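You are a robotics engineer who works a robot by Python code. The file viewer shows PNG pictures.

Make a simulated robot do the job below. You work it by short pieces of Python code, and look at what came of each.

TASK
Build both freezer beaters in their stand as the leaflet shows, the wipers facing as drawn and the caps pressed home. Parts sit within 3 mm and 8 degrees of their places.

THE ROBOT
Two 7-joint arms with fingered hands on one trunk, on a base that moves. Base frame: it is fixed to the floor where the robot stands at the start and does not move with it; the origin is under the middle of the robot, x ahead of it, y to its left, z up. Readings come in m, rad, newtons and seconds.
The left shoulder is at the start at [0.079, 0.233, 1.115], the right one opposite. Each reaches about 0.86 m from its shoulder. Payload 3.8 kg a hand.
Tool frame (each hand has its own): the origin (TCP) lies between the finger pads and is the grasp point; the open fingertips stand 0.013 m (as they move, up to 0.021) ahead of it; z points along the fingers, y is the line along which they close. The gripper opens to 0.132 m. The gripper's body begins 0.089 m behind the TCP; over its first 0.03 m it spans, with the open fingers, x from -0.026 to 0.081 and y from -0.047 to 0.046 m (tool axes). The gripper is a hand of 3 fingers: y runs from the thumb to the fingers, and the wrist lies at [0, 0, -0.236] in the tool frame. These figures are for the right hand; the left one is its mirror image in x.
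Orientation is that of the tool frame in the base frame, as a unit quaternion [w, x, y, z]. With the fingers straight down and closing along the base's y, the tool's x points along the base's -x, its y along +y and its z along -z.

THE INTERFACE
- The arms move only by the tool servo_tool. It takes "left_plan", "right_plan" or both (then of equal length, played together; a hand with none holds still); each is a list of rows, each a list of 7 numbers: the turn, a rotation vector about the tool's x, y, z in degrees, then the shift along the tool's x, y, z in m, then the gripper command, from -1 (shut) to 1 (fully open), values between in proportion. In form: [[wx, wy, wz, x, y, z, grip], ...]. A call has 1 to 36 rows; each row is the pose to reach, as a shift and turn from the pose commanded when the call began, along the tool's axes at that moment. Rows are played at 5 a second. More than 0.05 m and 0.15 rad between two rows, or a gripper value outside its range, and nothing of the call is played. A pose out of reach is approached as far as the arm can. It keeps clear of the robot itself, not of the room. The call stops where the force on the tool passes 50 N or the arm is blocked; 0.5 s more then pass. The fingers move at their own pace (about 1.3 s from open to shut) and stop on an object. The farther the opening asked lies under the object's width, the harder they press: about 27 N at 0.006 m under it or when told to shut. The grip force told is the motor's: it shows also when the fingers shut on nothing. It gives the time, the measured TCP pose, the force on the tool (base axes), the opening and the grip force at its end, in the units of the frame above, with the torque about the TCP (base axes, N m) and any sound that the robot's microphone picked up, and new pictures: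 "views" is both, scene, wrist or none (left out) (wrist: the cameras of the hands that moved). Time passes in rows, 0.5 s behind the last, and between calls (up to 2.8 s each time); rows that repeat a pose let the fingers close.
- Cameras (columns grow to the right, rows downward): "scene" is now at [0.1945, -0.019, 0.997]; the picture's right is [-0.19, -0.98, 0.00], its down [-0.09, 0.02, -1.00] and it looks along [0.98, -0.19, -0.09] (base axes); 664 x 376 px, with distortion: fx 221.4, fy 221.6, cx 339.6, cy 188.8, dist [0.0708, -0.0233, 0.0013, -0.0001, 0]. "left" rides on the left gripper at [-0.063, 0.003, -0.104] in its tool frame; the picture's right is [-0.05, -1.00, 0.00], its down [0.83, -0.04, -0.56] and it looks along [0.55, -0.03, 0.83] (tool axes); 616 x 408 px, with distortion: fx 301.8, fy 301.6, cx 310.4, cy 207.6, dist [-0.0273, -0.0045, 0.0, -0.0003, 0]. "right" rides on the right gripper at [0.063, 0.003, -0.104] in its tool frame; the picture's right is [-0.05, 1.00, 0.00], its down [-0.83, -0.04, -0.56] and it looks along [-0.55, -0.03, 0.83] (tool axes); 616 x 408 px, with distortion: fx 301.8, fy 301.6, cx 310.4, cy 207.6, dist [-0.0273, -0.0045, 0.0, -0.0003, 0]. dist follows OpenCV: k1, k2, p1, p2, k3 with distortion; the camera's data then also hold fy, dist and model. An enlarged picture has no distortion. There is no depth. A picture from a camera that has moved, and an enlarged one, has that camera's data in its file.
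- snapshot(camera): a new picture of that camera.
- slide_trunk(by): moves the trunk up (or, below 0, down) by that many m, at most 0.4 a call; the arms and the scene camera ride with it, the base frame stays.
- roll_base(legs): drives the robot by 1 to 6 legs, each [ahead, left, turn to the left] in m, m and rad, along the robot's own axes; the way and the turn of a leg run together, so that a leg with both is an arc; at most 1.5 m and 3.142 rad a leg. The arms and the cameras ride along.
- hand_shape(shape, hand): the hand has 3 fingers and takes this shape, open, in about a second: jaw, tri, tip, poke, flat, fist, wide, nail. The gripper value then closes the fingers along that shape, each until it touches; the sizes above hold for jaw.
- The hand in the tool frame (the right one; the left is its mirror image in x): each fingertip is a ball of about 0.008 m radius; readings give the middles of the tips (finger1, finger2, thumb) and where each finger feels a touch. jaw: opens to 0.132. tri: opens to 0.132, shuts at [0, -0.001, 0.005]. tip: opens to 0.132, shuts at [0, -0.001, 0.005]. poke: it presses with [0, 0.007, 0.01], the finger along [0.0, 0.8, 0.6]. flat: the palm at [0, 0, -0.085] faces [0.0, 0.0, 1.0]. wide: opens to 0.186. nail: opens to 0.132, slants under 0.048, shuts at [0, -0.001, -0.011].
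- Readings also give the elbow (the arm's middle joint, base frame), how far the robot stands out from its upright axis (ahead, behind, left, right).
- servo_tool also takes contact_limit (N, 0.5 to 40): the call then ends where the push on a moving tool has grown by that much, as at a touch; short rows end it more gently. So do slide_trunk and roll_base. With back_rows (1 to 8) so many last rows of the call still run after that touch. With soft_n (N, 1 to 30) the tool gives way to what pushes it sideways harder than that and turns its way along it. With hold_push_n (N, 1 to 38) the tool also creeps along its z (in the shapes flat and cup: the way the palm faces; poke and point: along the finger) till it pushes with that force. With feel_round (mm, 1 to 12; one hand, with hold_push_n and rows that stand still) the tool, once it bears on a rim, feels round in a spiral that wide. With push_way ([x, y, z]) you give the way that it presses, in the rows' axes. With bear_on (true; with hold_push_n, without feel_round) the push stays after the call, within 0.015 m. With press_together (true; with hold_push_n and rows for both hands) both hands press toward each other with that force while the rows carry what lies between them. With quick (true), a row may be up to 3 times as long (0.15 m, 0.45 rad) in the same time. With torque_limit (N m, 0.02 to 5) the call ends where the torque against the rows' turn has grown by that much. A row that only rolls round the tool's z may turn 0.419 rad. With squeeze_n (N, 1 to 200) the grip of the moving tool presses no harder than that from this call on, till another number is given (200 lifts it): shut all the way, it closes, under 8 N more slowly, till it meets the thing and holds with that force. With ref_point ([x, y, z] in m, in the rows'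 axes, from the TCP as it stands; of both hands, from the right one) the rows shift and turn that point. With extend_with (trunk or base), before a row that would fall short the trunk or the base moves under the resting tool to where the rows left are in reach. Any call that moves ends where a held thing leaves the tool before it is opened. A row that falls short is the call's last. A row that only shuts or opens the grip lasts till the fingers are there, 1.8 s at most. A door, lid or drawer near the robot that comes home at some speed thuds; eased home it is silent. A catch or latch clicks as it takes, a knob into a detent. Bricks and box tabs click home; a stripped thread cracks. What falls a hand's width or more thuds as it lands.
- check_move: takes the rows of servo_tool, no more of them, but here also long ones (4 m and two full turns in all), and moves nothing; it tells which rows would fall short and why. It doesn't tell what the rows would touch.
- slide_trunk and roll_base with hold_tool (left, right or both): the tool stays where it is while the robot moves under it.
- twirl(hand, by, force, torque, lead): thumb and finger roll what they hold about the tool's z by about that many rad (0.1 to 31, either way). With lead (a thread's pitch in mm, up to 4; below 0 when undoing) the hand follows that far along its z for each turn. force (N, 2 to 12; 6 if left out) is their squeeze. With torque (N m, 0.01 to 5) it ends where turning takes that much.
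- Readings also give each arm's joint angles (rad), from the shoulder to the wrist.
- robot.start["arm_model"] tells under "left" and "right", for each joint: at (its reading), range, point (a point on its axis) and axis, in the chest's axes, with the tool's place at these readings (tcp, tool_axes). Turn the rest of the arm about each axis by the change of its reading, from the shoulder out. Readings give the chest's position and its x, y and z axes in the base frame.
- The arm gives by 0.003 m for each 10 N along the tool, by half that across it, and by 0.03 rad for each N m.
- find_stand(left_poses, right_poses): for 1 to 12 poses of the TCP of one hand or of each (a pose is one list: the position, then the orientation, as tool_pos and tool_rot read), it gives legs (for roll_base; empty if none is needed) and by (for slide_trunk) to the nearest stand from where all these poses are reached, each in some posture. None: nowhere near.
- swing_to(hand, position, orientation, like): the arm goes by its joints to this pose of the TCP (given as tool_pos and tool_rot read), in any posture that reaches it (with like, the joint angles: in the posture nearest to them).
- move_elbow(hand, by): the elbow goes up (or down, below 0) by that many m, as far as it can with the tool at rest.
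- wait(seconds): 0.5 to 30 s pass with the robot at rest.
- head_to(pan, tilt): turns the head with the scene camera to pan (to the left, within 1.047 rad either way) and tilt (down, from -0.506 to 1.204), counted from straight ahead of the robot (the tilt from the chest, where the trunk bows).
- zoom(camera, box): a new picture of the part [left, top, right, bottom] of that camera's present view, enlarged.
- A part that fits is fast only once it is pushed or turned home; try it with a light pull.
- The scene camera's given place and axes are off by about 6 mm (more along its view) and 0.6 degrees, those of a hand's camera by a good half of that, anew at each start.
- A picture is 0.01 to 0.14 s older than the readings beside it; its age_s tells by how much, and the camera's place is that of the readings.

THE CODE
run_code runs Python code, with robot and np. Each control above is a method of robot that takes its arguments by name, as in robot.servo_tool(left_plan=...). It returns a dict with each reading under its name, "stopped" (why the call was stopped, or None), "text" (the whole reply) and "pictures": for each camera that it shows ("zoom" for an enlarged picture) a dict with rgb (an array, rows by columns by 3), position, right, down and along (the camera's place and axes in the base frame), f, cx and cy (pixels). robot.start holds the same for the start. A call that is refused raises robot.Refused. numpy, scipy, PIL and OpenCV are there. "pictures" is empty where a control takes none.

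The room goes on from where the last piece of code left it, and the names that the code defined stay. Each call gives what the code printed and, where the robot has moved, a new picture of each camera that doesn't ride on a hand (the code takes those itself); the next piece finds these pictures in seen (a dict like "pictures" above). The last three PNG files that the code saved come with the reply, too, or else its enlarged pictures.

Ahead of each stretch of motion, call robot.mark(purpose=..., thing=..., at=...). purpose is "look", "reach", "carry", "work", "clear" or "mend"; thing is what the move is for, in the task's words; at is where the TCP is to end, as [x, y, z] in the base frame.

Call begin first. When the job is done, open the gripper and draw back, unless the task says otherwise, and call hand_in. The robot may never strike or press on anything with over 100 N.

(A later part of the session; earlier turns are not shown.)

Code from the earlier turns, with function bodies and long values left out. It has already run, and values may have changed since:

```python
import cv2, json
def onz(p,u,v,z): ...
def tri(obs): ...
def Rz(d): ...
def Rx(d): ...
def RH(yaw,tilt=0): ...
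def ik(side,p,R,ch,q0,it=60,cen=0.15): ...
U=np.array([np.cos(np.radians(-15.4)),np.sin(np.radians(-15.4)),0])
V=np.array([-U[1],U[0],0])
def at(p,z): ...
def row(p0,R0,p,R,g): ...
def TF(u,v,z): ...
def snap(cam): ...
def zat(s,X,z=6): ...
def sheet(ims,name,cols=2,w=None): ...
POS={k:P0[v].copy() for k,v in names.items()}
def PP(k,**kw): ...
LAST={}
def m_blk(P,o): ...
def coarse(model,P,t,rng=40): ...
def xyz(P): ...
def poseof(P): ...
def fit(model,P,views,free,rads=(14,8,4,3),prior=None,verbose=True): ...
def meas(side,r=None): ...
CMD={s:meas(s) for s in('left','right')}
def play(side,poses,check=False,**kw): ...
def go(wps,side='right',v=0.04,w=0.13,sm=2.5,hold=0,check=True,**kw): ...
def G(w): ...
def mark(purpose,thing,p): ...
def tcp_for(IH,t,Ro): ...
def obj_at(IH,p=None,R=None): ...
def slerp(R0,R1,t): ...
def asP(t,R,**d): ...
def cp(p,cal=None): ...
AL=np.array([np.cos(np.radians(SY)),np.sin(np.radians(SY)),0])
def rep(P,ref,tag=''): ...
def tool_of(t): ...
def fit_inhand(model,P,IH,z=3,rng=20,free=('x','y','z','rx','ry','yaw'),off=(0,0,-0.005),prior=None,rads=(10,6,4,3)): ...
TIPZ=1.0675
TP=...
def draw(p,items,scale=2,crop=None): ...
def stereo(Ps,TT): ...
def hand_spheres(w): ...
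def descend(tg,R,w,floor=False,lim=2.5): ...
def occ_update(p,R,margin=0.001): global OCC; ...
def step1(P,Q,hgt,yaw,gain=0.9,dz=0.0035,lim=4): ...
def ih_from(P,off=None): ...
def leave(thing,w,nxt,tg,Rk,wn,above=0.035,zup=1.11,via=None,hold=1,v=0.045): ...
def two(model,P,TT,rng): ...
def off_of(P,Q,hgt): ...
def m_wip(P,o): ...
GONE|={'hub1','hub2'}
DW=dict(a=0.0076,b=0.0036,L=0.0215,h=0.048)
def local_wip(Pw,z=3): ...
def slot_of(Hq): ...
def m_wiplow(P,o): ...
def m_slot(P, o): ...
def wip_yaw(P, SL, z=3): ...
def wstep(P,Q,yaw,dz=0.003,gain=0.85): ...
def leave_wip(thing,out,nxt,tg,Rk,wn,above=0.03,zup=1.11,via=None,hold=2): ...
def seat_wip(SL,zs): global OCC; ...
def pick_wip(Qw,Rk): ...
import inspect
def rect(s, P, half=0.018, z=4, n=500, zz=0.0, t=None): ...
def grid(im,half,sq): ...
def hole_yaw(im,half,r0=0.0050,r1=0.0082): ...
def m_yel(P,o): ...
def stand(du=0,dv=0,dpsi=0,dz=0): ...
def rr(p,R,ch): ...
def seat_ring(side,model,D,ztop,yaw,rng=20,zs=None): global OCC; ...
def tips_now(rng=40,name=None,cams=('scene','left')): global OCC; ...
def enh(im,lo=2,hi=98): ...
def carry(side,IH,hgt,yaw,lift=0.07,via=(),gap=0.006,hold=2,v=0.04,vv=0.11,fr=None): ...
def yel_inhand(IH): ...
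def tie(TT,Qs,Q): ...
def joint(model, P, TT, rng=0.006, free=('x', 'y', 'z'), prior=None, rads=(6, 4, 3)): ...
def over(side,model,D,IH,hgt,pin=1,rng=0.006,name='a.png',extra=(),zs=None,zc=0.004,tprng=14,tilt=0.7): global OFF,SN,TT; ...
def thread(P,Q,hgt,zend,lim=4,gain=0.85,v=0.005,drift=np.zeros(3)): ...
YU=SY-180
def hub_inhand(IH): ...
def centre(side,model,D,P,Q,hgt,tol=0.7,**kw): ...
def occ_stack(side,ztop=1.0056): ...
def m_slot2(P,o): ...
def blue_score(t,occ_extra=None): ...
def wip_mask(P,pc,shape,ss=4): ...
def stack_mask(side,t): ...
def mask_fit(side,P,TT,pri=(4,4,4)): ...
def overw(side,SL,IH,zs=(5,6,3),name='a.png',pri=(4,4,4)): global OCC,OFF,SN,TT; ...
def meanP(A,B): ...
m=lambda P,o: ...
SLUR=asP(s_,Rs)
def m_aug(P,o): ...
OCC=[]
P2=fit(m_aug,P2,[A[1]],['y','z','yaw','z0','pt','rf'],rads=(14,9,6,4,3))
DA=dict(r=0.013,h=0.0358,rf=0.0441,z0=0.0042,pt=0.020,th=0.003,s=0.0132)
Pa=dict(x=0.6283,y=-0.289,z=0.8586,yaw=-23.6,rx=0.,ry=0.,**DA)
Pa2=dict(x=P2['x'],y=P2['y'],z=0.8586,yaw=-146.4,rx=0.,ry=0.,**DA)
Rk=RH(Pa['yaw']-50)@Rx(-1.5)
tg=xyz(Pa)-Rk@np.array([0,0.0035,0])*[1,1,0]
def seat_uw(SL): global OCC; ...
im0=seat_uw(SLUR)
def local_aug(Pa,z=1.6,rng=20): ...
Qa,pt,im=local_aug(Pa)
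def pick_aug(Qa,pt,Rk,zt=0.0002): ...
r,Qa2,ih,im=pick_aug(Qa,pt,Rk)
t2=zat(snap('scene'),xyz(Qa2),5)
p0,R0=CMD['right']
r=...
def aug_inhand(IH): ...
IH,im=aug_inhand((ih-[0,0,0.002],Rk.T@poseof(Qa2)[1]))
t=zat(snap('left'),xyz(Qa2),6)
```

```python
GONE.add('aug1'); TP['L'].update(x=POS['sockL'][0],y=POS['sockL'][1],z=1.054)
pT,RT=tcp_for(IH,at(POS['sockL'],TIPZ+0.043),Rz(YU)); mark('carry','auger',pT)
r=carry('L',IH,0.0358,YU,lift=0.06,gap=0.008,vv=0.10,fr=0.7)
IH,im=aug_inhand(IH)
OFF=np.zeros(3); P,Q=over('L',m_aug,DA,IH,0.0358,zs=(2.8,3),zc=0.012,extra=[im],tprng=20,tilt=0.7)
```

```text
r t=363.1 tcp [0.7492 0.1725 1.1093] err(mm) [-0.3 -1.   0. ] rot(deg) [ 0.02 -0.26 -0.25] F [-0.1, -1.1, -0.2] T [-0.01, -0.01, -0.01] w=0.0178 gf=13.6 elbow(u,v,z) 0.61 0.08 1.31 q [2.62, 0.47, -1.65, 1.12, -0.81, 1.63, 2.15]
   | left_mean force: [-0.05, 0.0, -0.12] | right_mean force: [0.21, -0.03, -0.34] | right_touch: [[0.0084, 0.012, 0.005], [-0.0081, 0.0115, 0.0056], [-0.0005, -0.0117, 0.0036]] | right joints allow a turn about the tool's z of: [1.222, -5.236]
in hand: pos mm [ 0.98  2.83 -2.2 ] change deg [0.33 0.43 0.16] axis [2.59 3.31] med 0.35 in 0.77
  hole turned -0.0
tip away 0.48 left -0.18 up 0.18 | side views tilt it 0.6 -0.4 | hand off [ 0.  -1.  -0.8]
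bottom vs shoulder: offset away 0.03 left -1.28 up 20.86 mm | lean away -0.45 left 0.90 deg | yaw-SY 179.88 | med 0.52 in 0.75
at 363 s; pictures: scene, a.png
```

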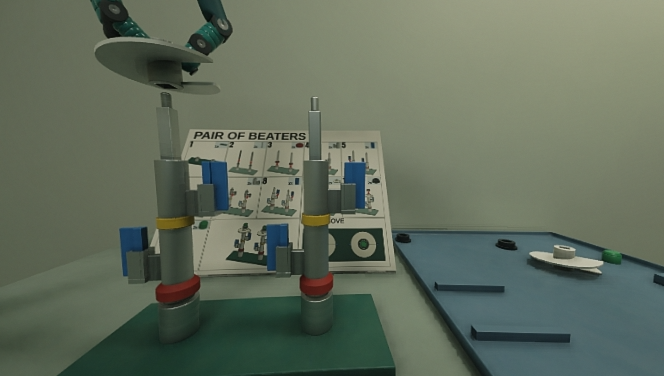

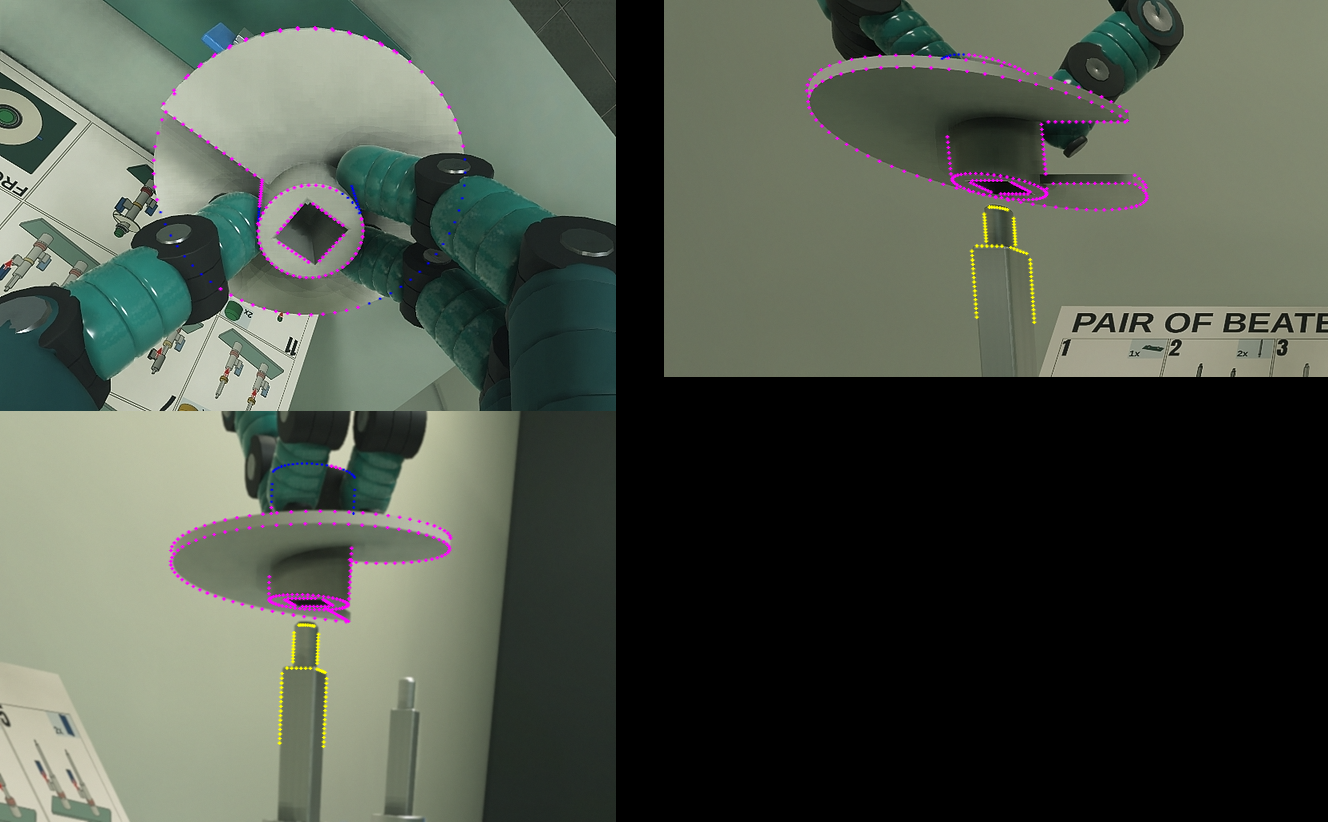

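```python
IHs=ih_from(P); r=step1(P,Q,0.0358,YU,gain=0.85,dz=0.003)
kw=dict(zs=(2.8,3),zc=0.006,name='b.png')
P,Q=over('L',m_aug,DA,IHs,0.0358,pin=0,rng=0.003,tprng=6,**kw)
P,Q=centre('L',m_aug,DA,P,Q,0.0358,tol=1.05,**kw)
zend=CMD['right'][0][2]-off_of(P,Q,0.0358)[2]*0.001-0.0484-0.0015
r=thread(P,Q,0.0358,zend,lim=4,gain=0.8,v=0.004)
def seat_aug(side,occ=True):
    global OCC
    s_=POS['sock'+side]; P=asP(at(s_,1.0414),Rz(YU),**DA); SN_={c:snap(c) for c in('scene','left')}
    if occ: occ_update(*meas('right'))
    else: OCC=[]
    TT_=[zat(SN_[c],xyz(P)-[0,0,0.02],z) for c,z in zip(('scene','left'),(2.8,3) if side=='L' else (3.2,4.5))]
    def m(P,o):
        X,Tn=m_aug(P,o)[0]; bad=(X[:,2]<-0.0357)&((X[:,:2]@o[:2]<0)|(np.hypot(X[:,0],X[:,1])<0.011)); return [(np.where(bad[:,None],np.nan,X),Tn)]
    Q,Ps,zp=two(m,P,TT_,15); Ps=[fit(m,p,[t],['y','z','yaw'] if t['cam']=='scene' else ['x','z','yaw'],rads=(5,3),verbose=False) for p,t in zip(Ps,TT_)]
    Q,zp=stereo(Ps,TT_); rep(Q,xyz(P),'auger '+side); print('   z views',np.round(zp,4))
    return Q,[draw(t,[(m,p)],1) for t,p in zip(TT_,Ps)]
AUL,ims=seat_aug('L'); sheet(ims,'a.png',2)
```

```text
r t=365.1 tcp [0.7502 0.1737 1.0923] err(mm) [ 0.3 -0.3  0.9] rot(deg) [-0.46 -0.13 -0.27] F [0.2, 0.6, -1.1] T [-0.01, -0.02, 0.0] w=0.0178 gf=13.7 elbow(u,v,z) 0.62 0.08 1.31 q [2.59, 0.48, -1.66, 1.17, -0.82, 1.59, 2.16]
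   | right_touch: [[0.009, 0.0117, 0.0053], [-0.0084, 0.0107, 0.0045], [0.0003, -0.011, 0.0037]] | right joints allow a turn about the tool's z of: [1.222, -5.236]
tip away 0.54 left -0.31 up 0.18 | side views tilt it -0.1 -0.3 | hand off [ 0.8 -1.6 -0.5]
bottom vs shoulder: offset away 0.72 left -0.73 up 3.32 mm | lean away 0.13 left 0.32 deg | yaw-SY -180.00 | med 0.59 in 0.70
r t=369.4 tcp [0.7495 0.175  1.0395] err(mm) [0.1 0.3 1.3] rot(deg) [-0.43 -0.24 -0.27] F [0.3, 0.3, 2.2] T [0.0, 0.04, 0.02] w=0.0169 gf=13.8 elbow(u,v,z) 0.63 0.07 1.29 q [2.53, 0.49, -1.68, 1.28, -0.86, 1.47, 2.2]
   | right_touch: [[0.0094, 0.0118, 0.006], [-0.0083, 0.0114, 0.0052], [-0.0003, -0.0119, 0.0043]] | right joints allow a turn about the tool's z of: [1.222, -5.411]
went down 53.2 of 53.2 mm
auger L offset away -0.64 left -0.50 up 0.03 mm | lean away 0.00 left 0.00 deg | yaw-SY 169.61 | med 0.66 in 0.67
   z views [1.0414 1.0418]
at 369 s; pictures: scene, b.png, a.png
```

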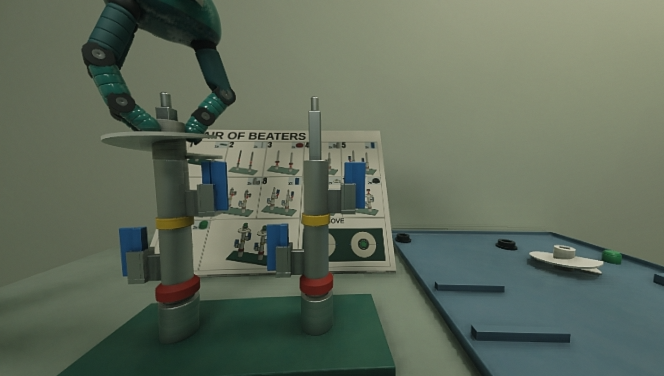

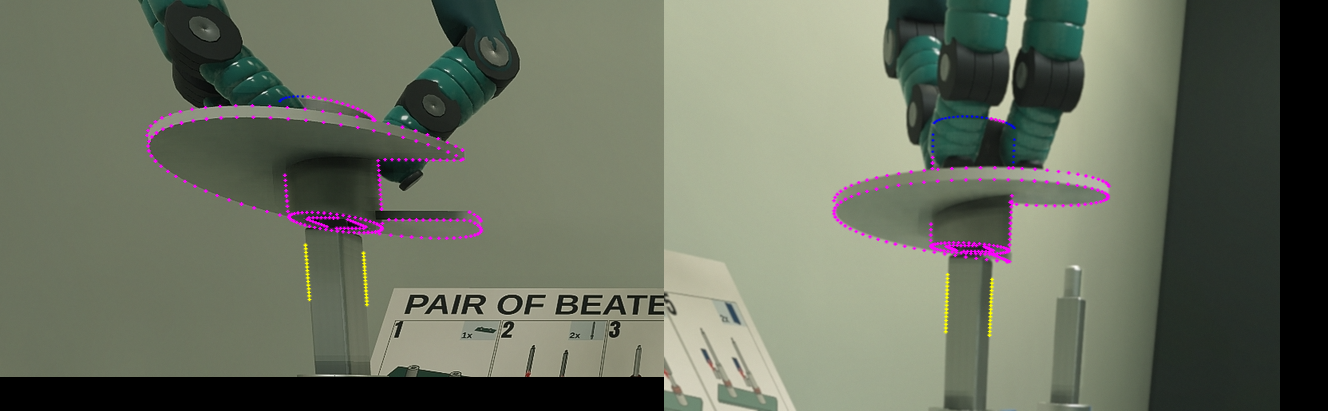

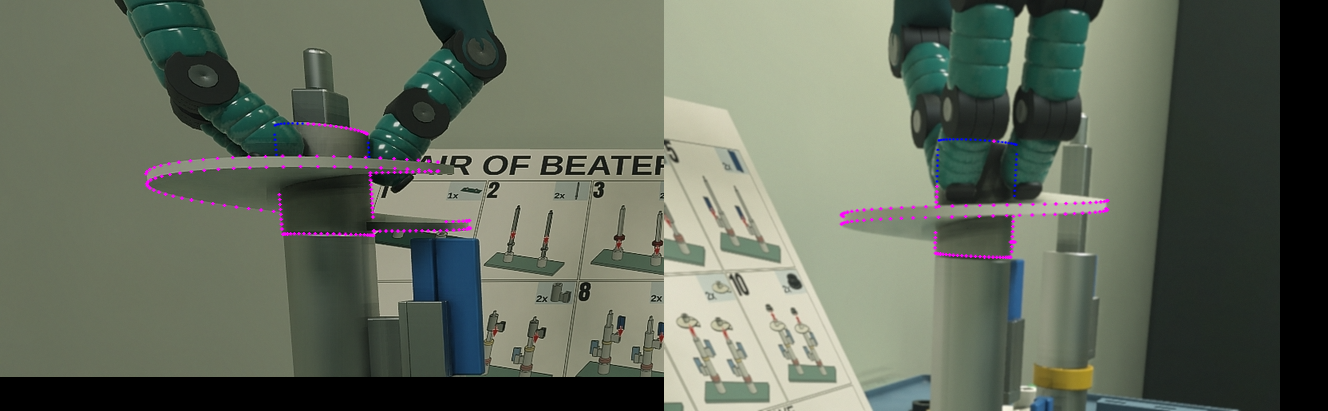

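```python
Rk=RH(Pa2['yaw']-53)@Rx(-3); tg=xyz(Pa2)-Rk@np.array([0,0.003,0])*[1,1,0]
q=np.array(LAST['right_joint angles']); chN=(np.array(LAST['chest position']),np.array(LAST['chest axes']).T); print(ik('right',tg,Rk,chN,q,cen=0.03)[:3])
r=leave('auger',0.036,'auger',tg,Rk,0.036,above=0.028,zup=1.108,via=TF(0.71,0.07,1.108),hold=2)
AUL,ims=seat_aug('L',False)
Qa,pt,im=local_aug(Pa2)
sheet(ims+[im],'a.png',2)
```

```text
(array([ 1.9576,  1.6159, -1.8443,  1.4504, -1.2033,  1.215 ,  1.9867]), np.float64(1.9229626863835638e-16), np.float64(0.7213766404114887))
r t=370.9 tcp [0.7489 0.1743 1.0387] err(mm) [-0.5 -0.4  0.5] rot(deg) [-0.46 -0.13 -0.27] F [-0.8, 0.7, 0.9] T [0.02, 0.02, -0.01] w=0.0364 gf=0.0 elbow(u,v,z) 0.63 0.07 1.29 q [2.53, 0.49, -1.68, 1.28, -0.86, 1.47, 2.2]
   | left_mean force: [0.11, -0.05, -0.03] | right_mean force: [0.02, 0.05, 1.23] | right_touch: [[0.013, 0.0306, 0.0144], -, -] | right joints allow a turn about the tool's z of: [1.222, -5.411]
r t=376.2 tcp [ 0.7642 -0.4078  0.8874] err(mm) [ 0.2 -1.6  0.8] rot(deg) [ 0.03  0.05 -0.18] F [-0.7, -1.0, 0.6] T [0.02, 0.02, 0.0] w=0.0348 gf=0.2 elbow(u,v,z) 0.57 -0.27 1.21 q [2.18, 1.61, -2.06, 1.44, -1.14, 1.23, 1.96]
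   | left_mean force: [-0.08, -0.6, 0.03] | right_mean force: [-0.24, 0.47, -0.35] | right joints allow a turn about the tool's z of: [1.047, -4.887]
auger L offset away -0.07 left -0.75 up 0.02 mm | lean away 0.00 left 0.00 deg | yaw-SY 178.69 | med 0.30 in 0.88
   z views [1.0414 1.0407]
auger shift mm [-1.   0.6 -0.2] yaw -146.4 in 0.90 in hand [ 0.6  3.6 29. ] tool vs cmd [-1.1 -1.5  0.5]
at 376 s; pictures: scene, a.png
```

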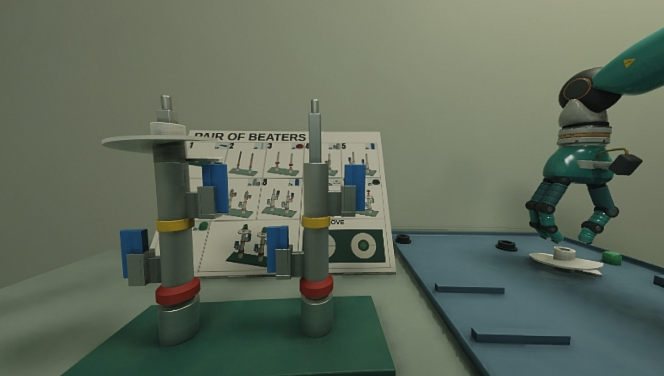

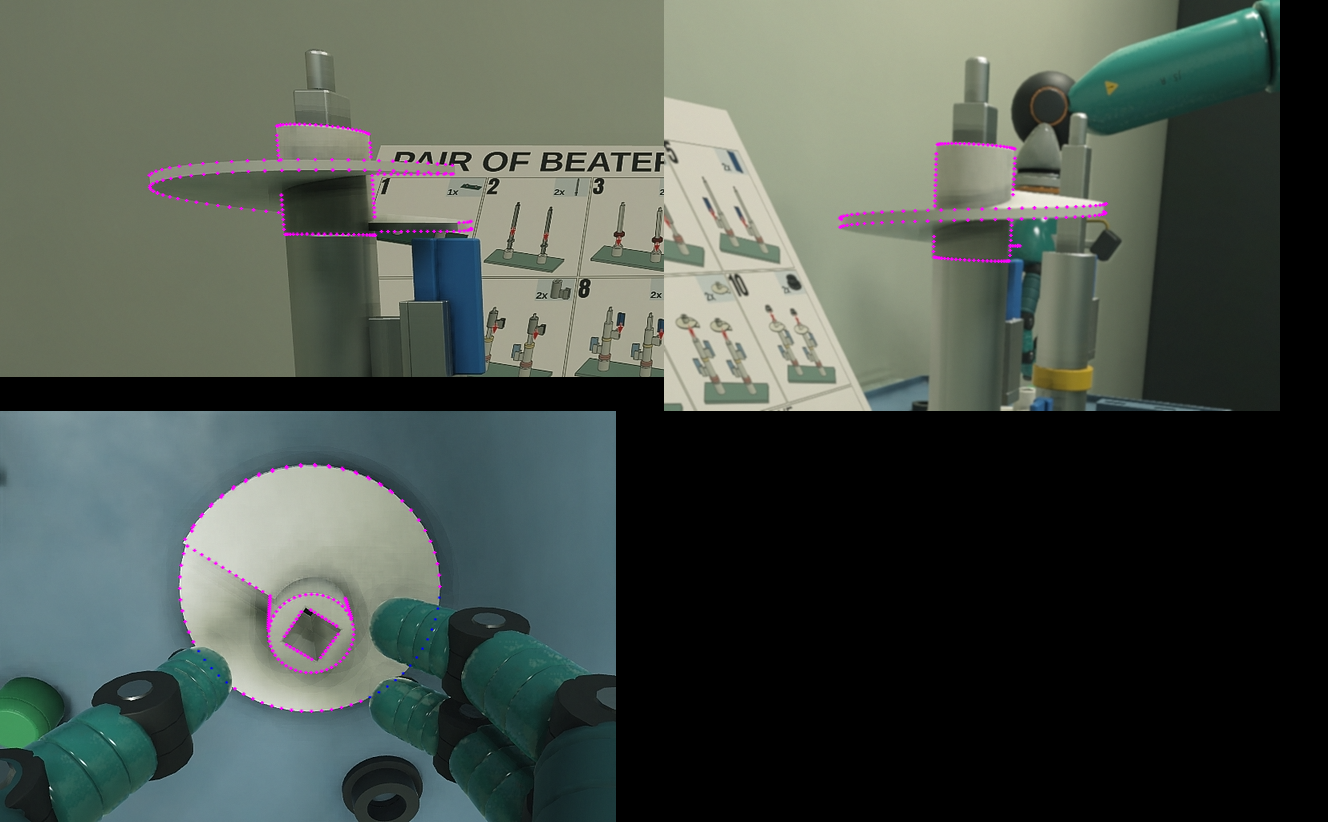

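```python
p0,R0=CMD['right']; tg=p0+(xyz(Qa)-pt)-Rk@np.array([0,0.003,-0.0004])
r=descend(tg,Rk,0.036,lim=2)
Qa2,pt,im0=local_aug(Qa,rng=12); ih=Rk.T@(xyz(Qa2)-pt)
assert not r['stopped'] and np.abs(ih[:2]-[0,0.003]).max()<0.003
dz=float(np.clip(ih[2]-0.0002,0,0.002)); p0,R0=CMD['right']; print('further down',dz)
r=play('right',[(p0-[0,0,dz],R0,G(0.033))]*(dz>0.0003)+[(p0-[0,0,dz],R0,-1.)]*2,squeeze_n=14); print(r['right_fingertips'])
IH,im=aug_inhand((ih-[0,0,dz],Rk.T@poseof(Qa2)[1]))
sheet([im0,im],'a.png',2)
```

```text
r t=378.1 tcp [ 0.7638 -0.4052  0.8587] err(mm) [-0.4 -1.2  1.4] rot(deg) [ 0.01 -0.07 -0.07] F [-0.5, -0.3, -0.3] T [0.02, -0.02, 0.01] w=0.0348 gf=0.0 elbow(u,v,z) 0.57 -0.27 1.20 q [2.11, 1.59, -2.07, 1.45, -1.14, 1.15, 1.97]
   | right joints allow a turn about the tool's z of: [1.047, -4.887]
auger shift mm [ 1.4 -0.2  0.2] yaw -146.3 in 0.73 in hand [-0.6  2.5  0.8] tool vs cmd [-0.1 -1.2  1.9]
further down 0.0005735428904272192
r t=379.6 tcp [ 0.7636 -0.4059  0.859 ] err(mm) [-0.6 -1.9  2.3] rot(deg) [-0.08  0.07 -0.18] F [1.0, -0.4, 1.2] T [-0.01, 0.0, 0.01] w=0.0160 gf=9.7 elbow(u,v,z) 0.57 -0.27 1.20 q [2.11, 1.59, -2.07, 1.45, -1.14, 1.15, 1.97]
   | left_mean force: [0.05, -0.05, 0.08] | right_mean force: [0.02, 0.58, 0.54] | right_touch: [[0.0096, 0.0112, 0.0064], [-0.0093, 0.0125, 0.0055], [-0.0009, -0.0109, 0.0048]] | right joints allow a turn about the tool's z of: [1.047, -4.887]
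[[0.0122, 0.0152, 0.0054], [-0.0115, 0.0167, 0.0061], [0.0002, -0.0184, 0.0039]]
in hand: pos mm [-0.96  2.29 -0.57] change deg [ 0.56 -1.05  0.95] axis [0.99 3.57] med 0.46 in 0.77
  hole turned -0.6
at 380 s; pictures: scene, a.png
```

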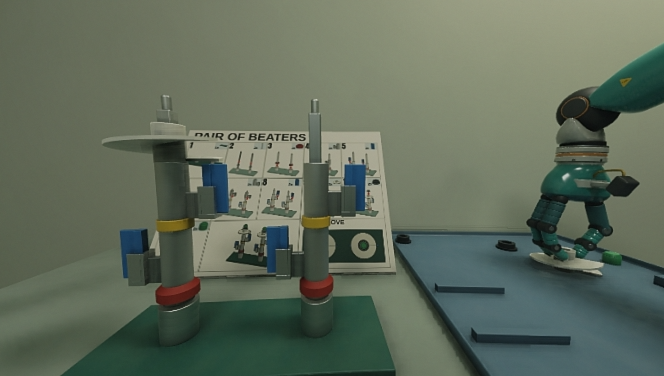

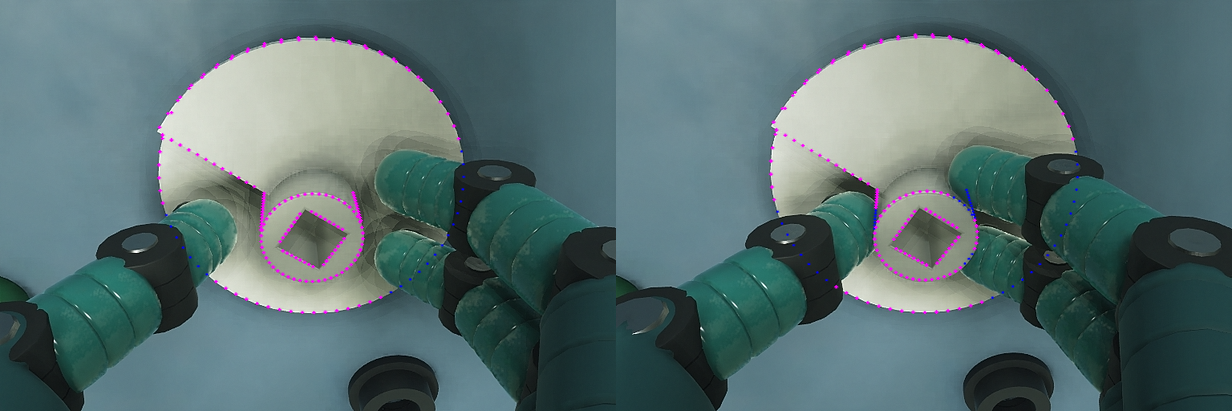

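```python
GONE.add('aug2'); TP['R'].update(x=POS['sockR'][0],y=POS['sockR'][1],z=1.054)
pT,RT=tcp_for(IH,at(POS['sockR'],TIPZ+0.043),Rz(YU)); mark('carry','auger',pT)
r=carry('R',IH,0.0358,YU,lift=0.06,gap=0.008,vv=0.09)
IH,im=aug_inhand(IH)
OFF=np.zeros(3); P,Q=over('R',m_aug,DA,IH,0.0358,zs=(3.2,4.5),zc=0.012,extra=[im],tprng=20,tilt=0.7)
```

```text
r t=384.3 tcp [0.7175 0.0371 1.1104] err(mm) [-0.1  0.9 -0.2] rot(deg) [-0.07  0.06 -0.41] F [-0.5, -1.2, -0.2] T [0.01, 0.01, 0.03] w=0.0160 gf=11.0 elbow(u,v,z) 0.61 -0.07 1.33 q [2.66, 0.94, -1.72, 1.64, -0.82, 1.53, 2.21]
   | left_mean force: [-0.14, -0.37, 0.55] | right_mean force: [0.28, -0.55, -0.1] | right_touch: [[0.0089, 0.0108, 0.0045], [-0.0086, 0.0114, 0.0057], [-0.001, -0.0111, 0.0052]] | right joints allow a turn about the tool's z of: [1.047, -5.411]
in hand: pos mm [-1.63  2.8  -1.09] change deg [0.34 2.56 0.02] axis [-1.57  3.91] med 0.36 in 0.74
  hole turned -0.0
tip away 0.36 left -0.09 up 0.29 | side views tilt it 0.3 -0.4 | hand off [ 0.2  0.2 -0.8]
bottom vs shoulder: offset away -0.94 left -0.29 up 21.00 mm | lean away 1.51 left 2.28 deg | yaw-SY -179.82 | med 0.44 in 0.79
at 384 s; pictures: scene, a.png
```

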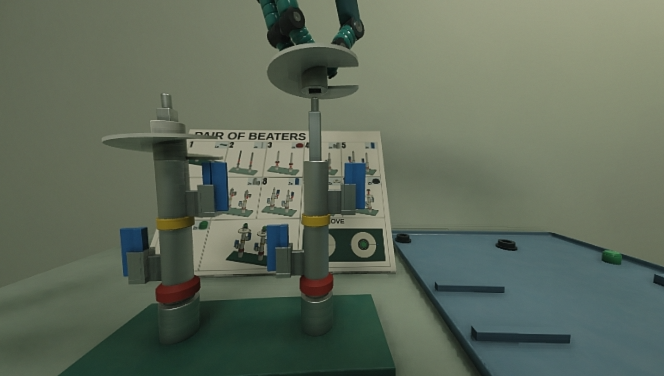

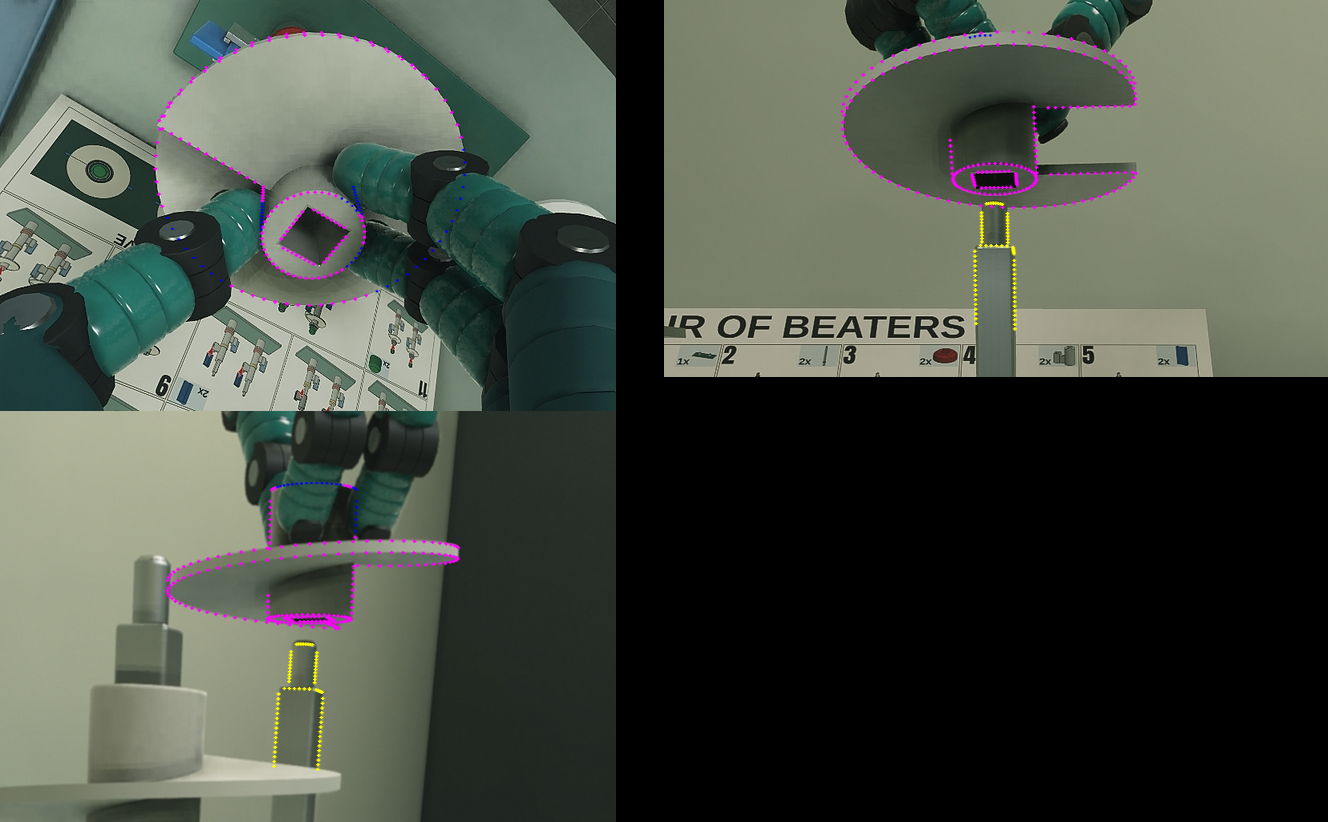

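```python
IHs=ih_from(P); r=step1(P,Q,0.0358,YU,gain=0.85,dz=0.003)
kw=dict(zs=(3.2,4.5),zc=0.006,name='b.png')
P,Q=over('R',m_aug,DA,IHs,0.0358,pin=0,rng=0.003,tprng=6,**kw)
P,Q=centre('R',m_aug,DA,P,Q,0.0358,tol=1.05,**kw)
zend=CMD['right'][0][2]-off_of(P,Q,0.0358)[2]*0.001-0.0484-0.001
r=thread(P,Q,0.0358,zend,lim=4,gain=0.8,v=0.004)
AUR,ims=seat_aug('R'); sheet(ims,'a.png',2)
```

```text
r t=386.7 tcp [0.7171 0.0354 1.0931] err(mm) [-0.1  0.2  0.6] rot(deg) [-0.03 -0.22 -0.44] F [-0.4, 0.9, -0.3] T [0.02, 0.0, 0.01] w=0.0160 gf=10.6 elbow(u,v,z) 0.61 -0.08 1.33 q [2.65, 0.98, -1.72, 1.73, -0.86, 1.44, 2.24]
   | right_touch: [[0.0069, 0.0105, 0.005], [-0.0086, 0.0117, 0.0064], [-0.0011, -0.0114, 0.005]] | right joints allow a turn about the tool's z of: [0.873, -5.411]
tip away 0.38 left -0.14 up 0.29 | side views tilt it -0.0 0.2 | hand off [-0.1 -0.5 -0.4]
bottom vs shoulder: offset away -0.28 left -0.67 up 3.41 mm | lean away 0.04 left -0.22 deg | yaw-SY 180.00 | med 0.44 in 0.75
r t=391.1 tcp [0.717  0.0355 1.0408] err(mm) [-0.6 -0.1  1.1] rot(deg) [-0.03 -0.22 -0.44] F [-0.1, 0.3, 0.5] T [0.01, -0.03, 0.0] w=0.0154 gf=10.8 elbow(u,v,z) 0.62 -0.08 1.31 q [2.6, 0.98, -1.78, 1.82, -0.92, 1.31, 2.27]
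   | right_touch: [[0.0092, 0.0113, 0.0061], [-0.0094, 0.0121, 0.0057], [-0.001, -0.0108, 0.0051]] | right joints allow a turn about the tool's z of: [1.047, -5.411]
went down 52.8 of 52.8 mm
auger R offset away 0.89 left -0.45 up 0.01 mm | lean away 0.00 left 0.00 deg | yaw-SY 167.86 | med 0.79 in 0.57
   z views [1.0414 1.0415]
at 391 s; pictures: scene, b.png, a.png
```

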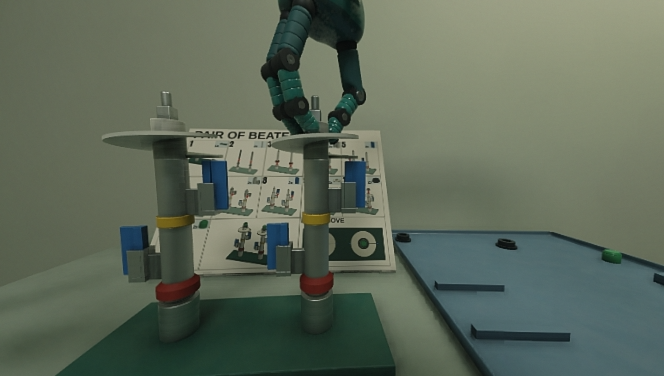

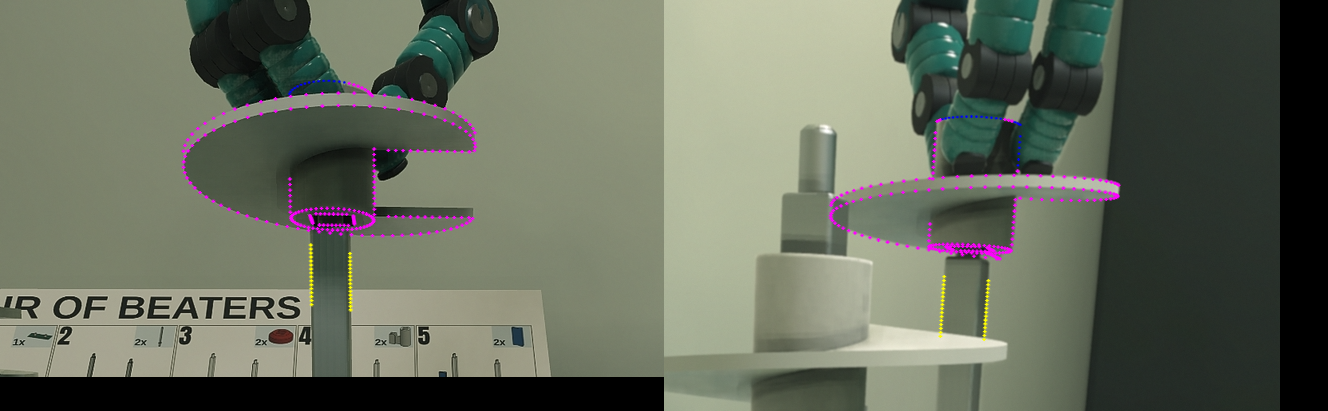

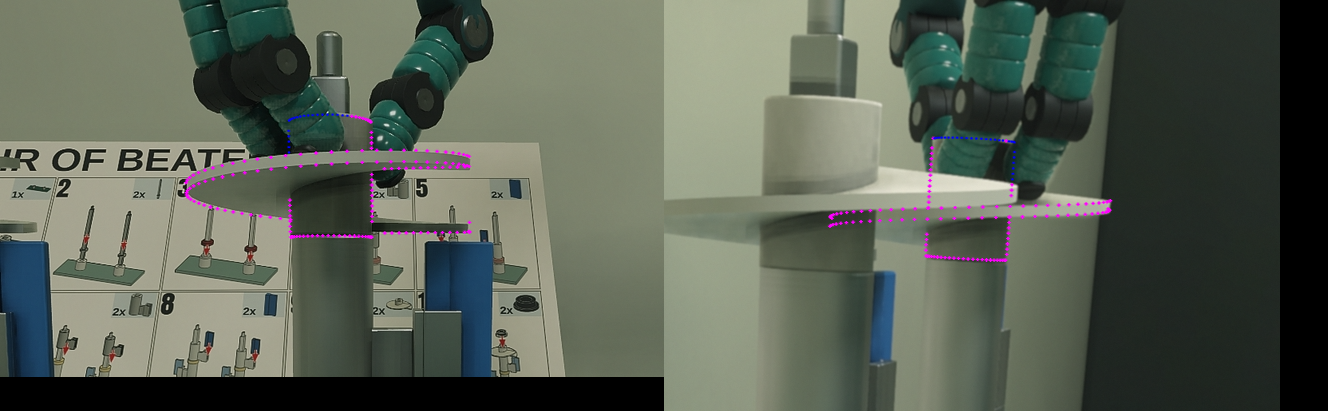

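```python
OCC=[]; s=snap('scene'); ims=[]
for k in('blk1','blk2'):
    P_=dict(PP(k),yaw=0.,r=0.015,ri=0.009,rf=0.019,h=0.014,hf=0.004); t=zat(s,xyz(P_)-[0,0,0.006],6)
    Q_=fit(m_blk,coarse(m_blk,P_,t,10),[t],['y','z','r','ri','rf','h','hf'],rads=(5,3,2)); ims.append(cv2.resize(draw(t,[(m_blk,Q_)],1)[110:260,200:464],None,fx=2.5,fy=2.5))
t=robot.zoom(camera='scene',box=[290,120,570,280])['pictures']['zoom']; t['cam']='scene'; ims.append(t['rgb'])
sheet(ims,'a.png',2)
sl=snap('left'); ims2=robot.zoom(camera='left',box=[150,60,390,290])['pictures']['zoom']; ims2['cam']='left'; sheet([ims2['rgb']],'b.png',1)
```

```text
x=0.9594 y=-0.2110 z=0.8367 yaw=0.00 r=0.0148 ri=0.0088 rf=0.0190 h=0.0139 hf=0.0039 _med=0.07 _n=136.00 _in=0.96
 x=0.8676 y=-0.4078 z=0.8365 yaw=0.00 r=0.0149 ri=0.0088 rf=0.0190 h=0.0140 hf=0.0039 _med=0.07 _n=135.00 _in=0.98
at 391 s; pictures: a.png, b.png
```

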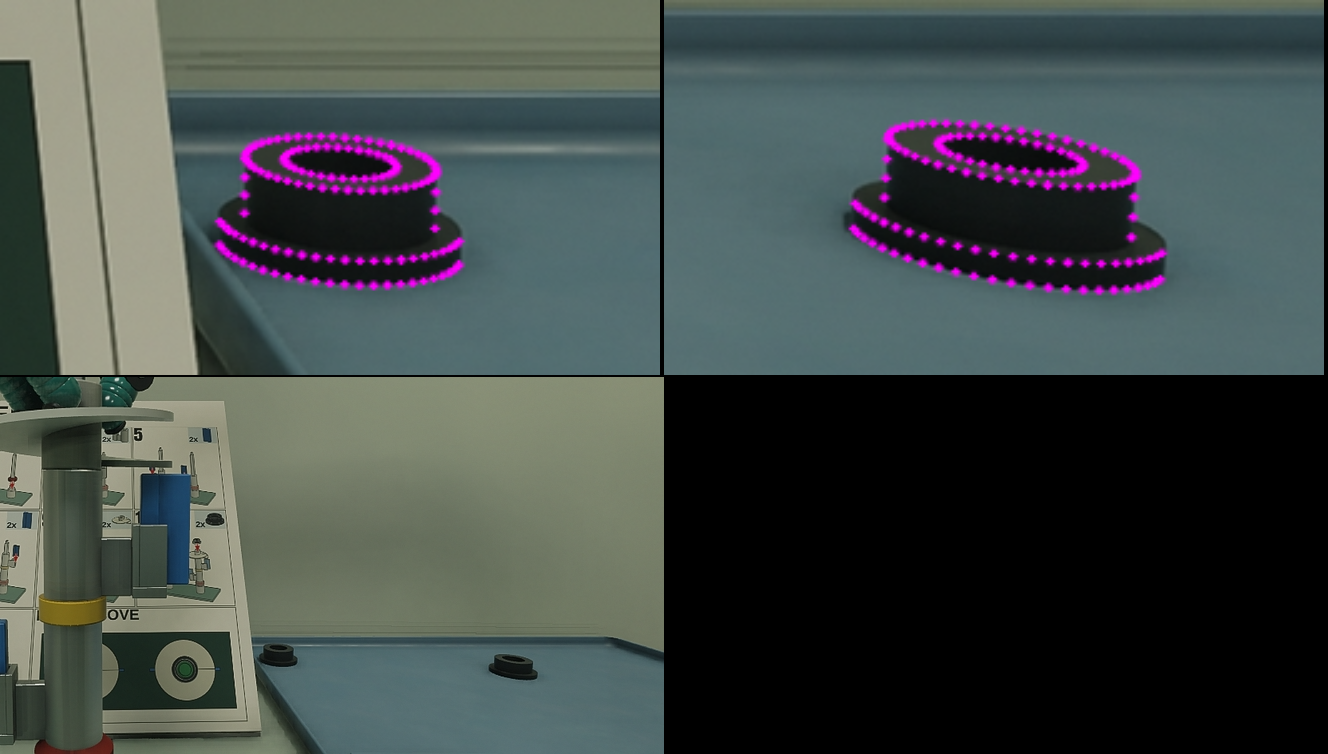

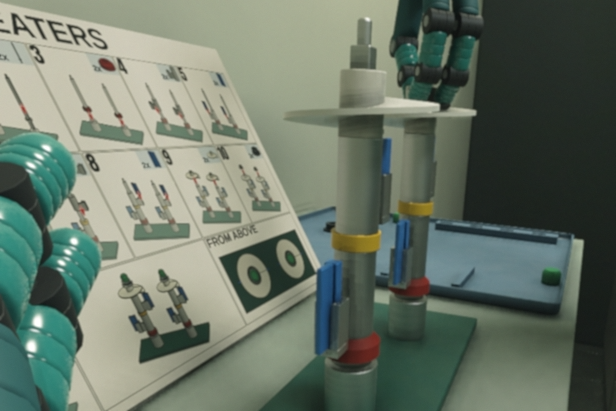

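```python
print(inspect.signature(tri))
def tri2(a,uva,b,uvb):
    A=np.zeros((3,3));B=np.zeros(3)
    for t_,uv in((a,uva),(b,uvb)):
        pc=cp(t_); o=pc['position']; d=onz(pc,*uv,o[2]+0.1)-o; d/=np.linalg.norm(d); M=np.eye(3)-np.outer(d,d); A+=M; B+=M@o
    return np.linalg.solve(A,B)
LT=tri2(t,(224,24),ims2,(217,48)); LB=onz(cp(t),261,359,0.82); print('top',LT@U,LT@V,LT[2],'bottom',LB@U,LB@V)
chN=(np.array(LAST['chest position']),np.array(LAST['chest axes']).T); q=np.array(LAST['right_joint angles'])
def leaf_clear(p,R,q0):
    qq,e,mg,pts=ik('right',p,R,chN,q0,cen=0.05); S=hand_spheres(0.04); C=S[:,:3]@R.T+p; rad=list(S[:,3]); C=list(C)
    for f in np.linspace(0,1,12): C.append(pts[5]*(1-f)+pts[3]*f); rad.append(0.05)
    E=np.array([LB+(LT-LB)*f for f in np.linspace(0,1,60)]); d=np.linalg.norm(np.array(C)[:,None]-E[None],axis=2).min(1)-rad
    return round(e,4),round(mg,2),'clear mm %.0f at sphere %d of %d'%(d.min()*1000,d.argmin(),len(S)),qq.round(2)
for y in(-105,-90,-75):
    for z in(0.838,0.87,0.92,1.0,1.1): print(y,z,leaf_clear(at(POS['blk1'],z),RH(y)@Rx(-2.5),q))
```

```text
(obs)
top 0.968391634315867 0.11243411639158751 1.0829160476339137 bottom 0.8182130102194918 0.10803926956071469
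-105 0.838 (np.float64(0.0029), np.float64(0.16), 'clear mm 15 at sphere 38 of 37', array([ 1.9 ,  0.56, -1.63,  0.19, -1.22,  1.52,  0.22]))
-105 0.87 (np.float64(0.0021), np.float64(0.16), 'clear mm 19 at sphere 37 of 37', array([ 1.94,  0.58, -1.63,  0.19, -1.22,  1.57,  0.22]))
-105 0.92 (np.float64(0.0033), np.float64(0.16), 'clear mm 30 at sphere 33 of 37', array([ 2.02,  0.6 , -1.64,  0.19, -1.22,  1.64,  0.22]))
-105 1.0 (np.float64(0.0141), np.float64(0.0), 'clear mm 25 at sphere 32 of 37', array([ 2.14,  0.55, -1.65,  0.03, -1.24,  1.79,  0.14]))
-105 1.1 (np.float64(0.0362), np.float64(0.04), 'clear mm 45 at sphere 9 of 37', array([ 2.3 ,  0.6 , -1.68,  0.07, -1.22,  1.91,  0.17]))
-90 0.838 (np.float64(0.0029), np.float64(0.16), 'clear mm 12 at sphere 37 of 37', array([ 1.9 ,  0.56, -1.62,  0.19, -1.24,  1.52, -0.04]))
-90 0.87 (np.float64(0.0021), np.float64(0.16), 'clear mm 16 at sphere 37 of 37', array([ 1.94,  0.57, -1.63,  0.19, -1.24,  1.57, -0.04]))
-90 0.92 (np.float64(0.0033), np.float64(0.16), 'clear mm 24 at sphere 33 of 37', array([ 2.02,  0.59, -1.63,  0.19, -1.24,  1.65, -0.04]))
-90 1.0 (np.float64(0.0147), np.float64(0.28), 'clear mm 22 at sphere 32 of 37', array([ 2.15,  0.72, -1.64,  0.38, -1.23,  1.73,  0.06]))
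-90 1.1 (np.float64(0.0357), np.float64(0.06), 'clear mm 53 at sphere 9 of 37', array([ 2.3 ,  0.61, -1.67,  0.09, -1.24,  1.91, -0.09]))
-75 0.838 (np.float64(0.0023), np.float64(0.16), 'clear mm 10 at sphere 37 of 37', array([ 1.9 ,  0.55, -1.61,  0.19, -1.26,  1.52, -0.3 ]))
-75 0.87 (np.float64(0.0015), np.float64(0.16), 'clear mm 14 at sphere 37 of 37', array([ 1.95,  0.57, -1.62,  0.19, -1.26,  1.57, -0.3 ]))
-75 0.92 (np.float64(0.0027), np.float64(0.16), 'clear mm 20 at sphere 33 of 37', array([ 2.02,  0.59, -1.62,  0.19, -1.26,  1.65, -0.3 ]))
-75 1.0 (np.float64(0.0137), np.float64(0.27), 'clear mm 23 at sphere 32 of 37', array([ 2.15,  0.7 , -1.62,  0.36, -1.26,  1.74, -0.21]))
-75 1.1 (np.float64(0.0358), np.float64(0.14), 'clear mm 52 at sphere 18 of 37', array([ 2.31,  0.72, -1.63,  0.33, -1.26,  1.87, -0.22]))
at 391 s; pictures: none, as the robot has not moved
```

```python
def ask(p,R,up=0.05,mid=None):
    pc,Rc=CMD['right']; rows=[row(pc,Rc,TF(0.72,0.03,1.10),slerp(Rc,R,0.5),1),row(pc,Rc,p+[0,0,up],R,1),row(pc,Rc,p,R,1)]
    return robot.check_move(right_plan=rows)['text'].split('\n')[0][:330]
print(LAST['chest position'],LAST['trunk travel left (down, up)'])
for y,rx,tl in((-90,-2.5,0),(-90,0,0),(-100,0,3),(-100,0,-3)):
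    R=RH(y,tl)@Rx(rx); w=-R[:,2]*0.236; print(y,rx,tl,'wrist u %.3f v %.3f'%(w@U,w@V),ask(at(POS['blk1'],0.838),R))
print('blk2',ask(at(POS['blk2'],0.838),RH(-100)@Rx(-2.5)))
for y in(-100,-60,0): print('grn1',y,ask(at(POS['grn1'],0.836),RH(y)))
for y in(-105,-15): print('grn2',y,ask(at(POS['grn2'],0.836),RH(y)))
```

```text
[0.3194, 0.1098, 1.1023] [-0.403, 0.079]
-90 -2.5 0 wrist u 0.010 v 0.003 right hand would fall short: row 3 (row 3: the arm is stretched; short by 0.02 m and 0.0 rad; the last pose is in reach with the trunk moved by -0.05 m; with extend_with the robot looks for a place from which the rows are in reach)
-90 0 0 wrist u 0.000 v 0.000 every row is in reach
-100 0 3 wrist u -0.001 v 0.012 every row is in reach
-100 0 -3 wrist u 0.001 v -0.012 every row is in reach
blk2 every row is in reach
grn1 -100 right hand would fall short: row 2, 3 (row 2: joint 4, 6 at its end (1 is at the shoulder); short by 0.045 m and 0.087 rad; the last pose is in reach with the trunk moved by 0.05 m; with extend_with the robot looks for a place from which the rows are in reach)
grn1 -60 right hand would fall short: row 2, 3 (row 2: joint 4, 6 at its end (1 is at the shoulder); short by 0.045 m and 0.14 rad; the last pose is in reach with the trunk moved by 0.05 m; with extend_with the robot looks for a place from which the rows are in reach)
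grn1 0 right hand would fall short: row 2, 3 (row 2: joint 4, 6 at its end (1 is at the shoulder); short by 0.047 m and 0.244 rad; the last pose is in reach with the trunk moved by 0.05 m; with extend_with the robot looks for a place from which the rows are in reach)
grn2 -105 every row is in reach
grn2 -15 every row is in reach
at 391 s; pictures: scene
```

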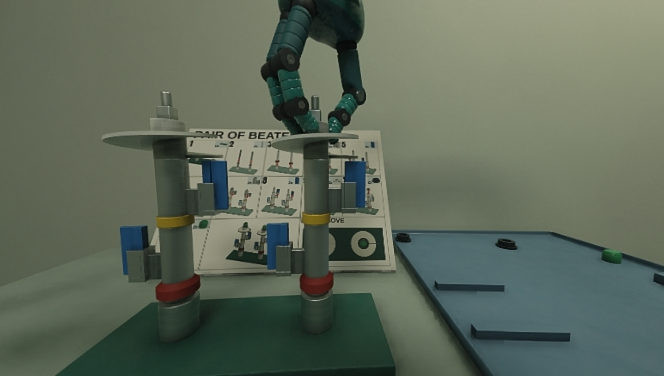

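```python
DB=dict(r=0.0149,ri=0.0088,rf=0.019,h=0.014,hf=0.004)
Rk=RH(-100)@Rx(-2.5); Pb=dict(x=0.8676,y=-0.4078,z=0.8367,yaw=0.,rx=0.,ry=0.,**DB); tg=xyz(Pb)-Rk@np.array([0,0.002,0.0016])
r=leave('auger',0.036,'black bushing',tg,Rk,0.042,above=0.028,zup=1.095,via=TF(0.72,0.07,1.09),hold=2)
AUR,ims=seat_aug('R',False)
def local_part(model,Pa,z=3,rng=20,zc=0.006):
    s=snap('right'); pt,Rt=tool_of(s); occ_update(pt,Rt); t=zat(s,xyz(Pa)-[0,0,zc],z)
    Q=fit(model,coarse(model,Pa,t,rng),[t],['x','y','z'],rads=(8,5,3,2),verbose=False); ih=Rt.T@(xyz(Q)-pt)
    print('shift mm',((xyz(Q)-xyz(Pa))*1000).round(1),'in %.2f'%Q['_in'],'in hand',(ih*1000).round(1),'tool vs cmd',((pt-CMD['right'][0])*1000).round(1))
    return Q,pt,draw(t,[(model,Q)],1)
Qb,pt,im=local_part(m_blk,Pb)
sheet(ims+[im],'a.png',2)
```

```text
r t=392.3 tcp [0.7168 0.0355 1.0408] err(mm) [-0.8 -0.1  1.1] rot(deg) [-0.03 -0.22 -0.33] F [0.8, -0.8, -0.5] T [0.0, -0.04, -0.04] w=0.0372 gf=0.0 elbow(u,v,z) 0.62 -0.08 1.31 q [2.6, 0.98, -1.78, 1.82, -0.92, 1.31, 2.27]
   | left_mean force: [0.18, 0.01, -0.01] | right_mean force: [0.08, 0.12, 0.27] | right joints allow a turn about the tool's z of: [1.047, -5.411]
r t=396.8 tcp [ 0.8687 -0.4088  0.8668] err(mm) [-0.9 -0.6  0.6] rot(deg) [-0.01 -0.3  -0.39] F [0.1, -0.3, -0.9] T [-0.02, 0.02, -0.01] w=0.0420 gf=0.0 elbow(u,v,z) 0.66 -0.17 1.15 q [1.91, 1.17, -1.78, 0.74, -1.12, 1.43, 0.04]
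   | left_mean force: [0.19, 0.07, -0.44] | right_mean force: [-0.13, 0.36, -0.22] | right joints allow a turn about the tool's z of: [2.967, -2.967]
auger R offset away 0.61 left -0.19 up 0.09 mm | lean away 0.00 left 0.00 deg | yaw-SY 179.41 | med 0.33 in 0.93
   z views [1.0415 1.0407]
shift mm [-0.6 -0.2  1.5] in 0.87 in hand [-0.6  1.3 29.5] tool vs cmd [-0.4 -0.9  1.4]
at 397 s; pictures: scene, a.png
```

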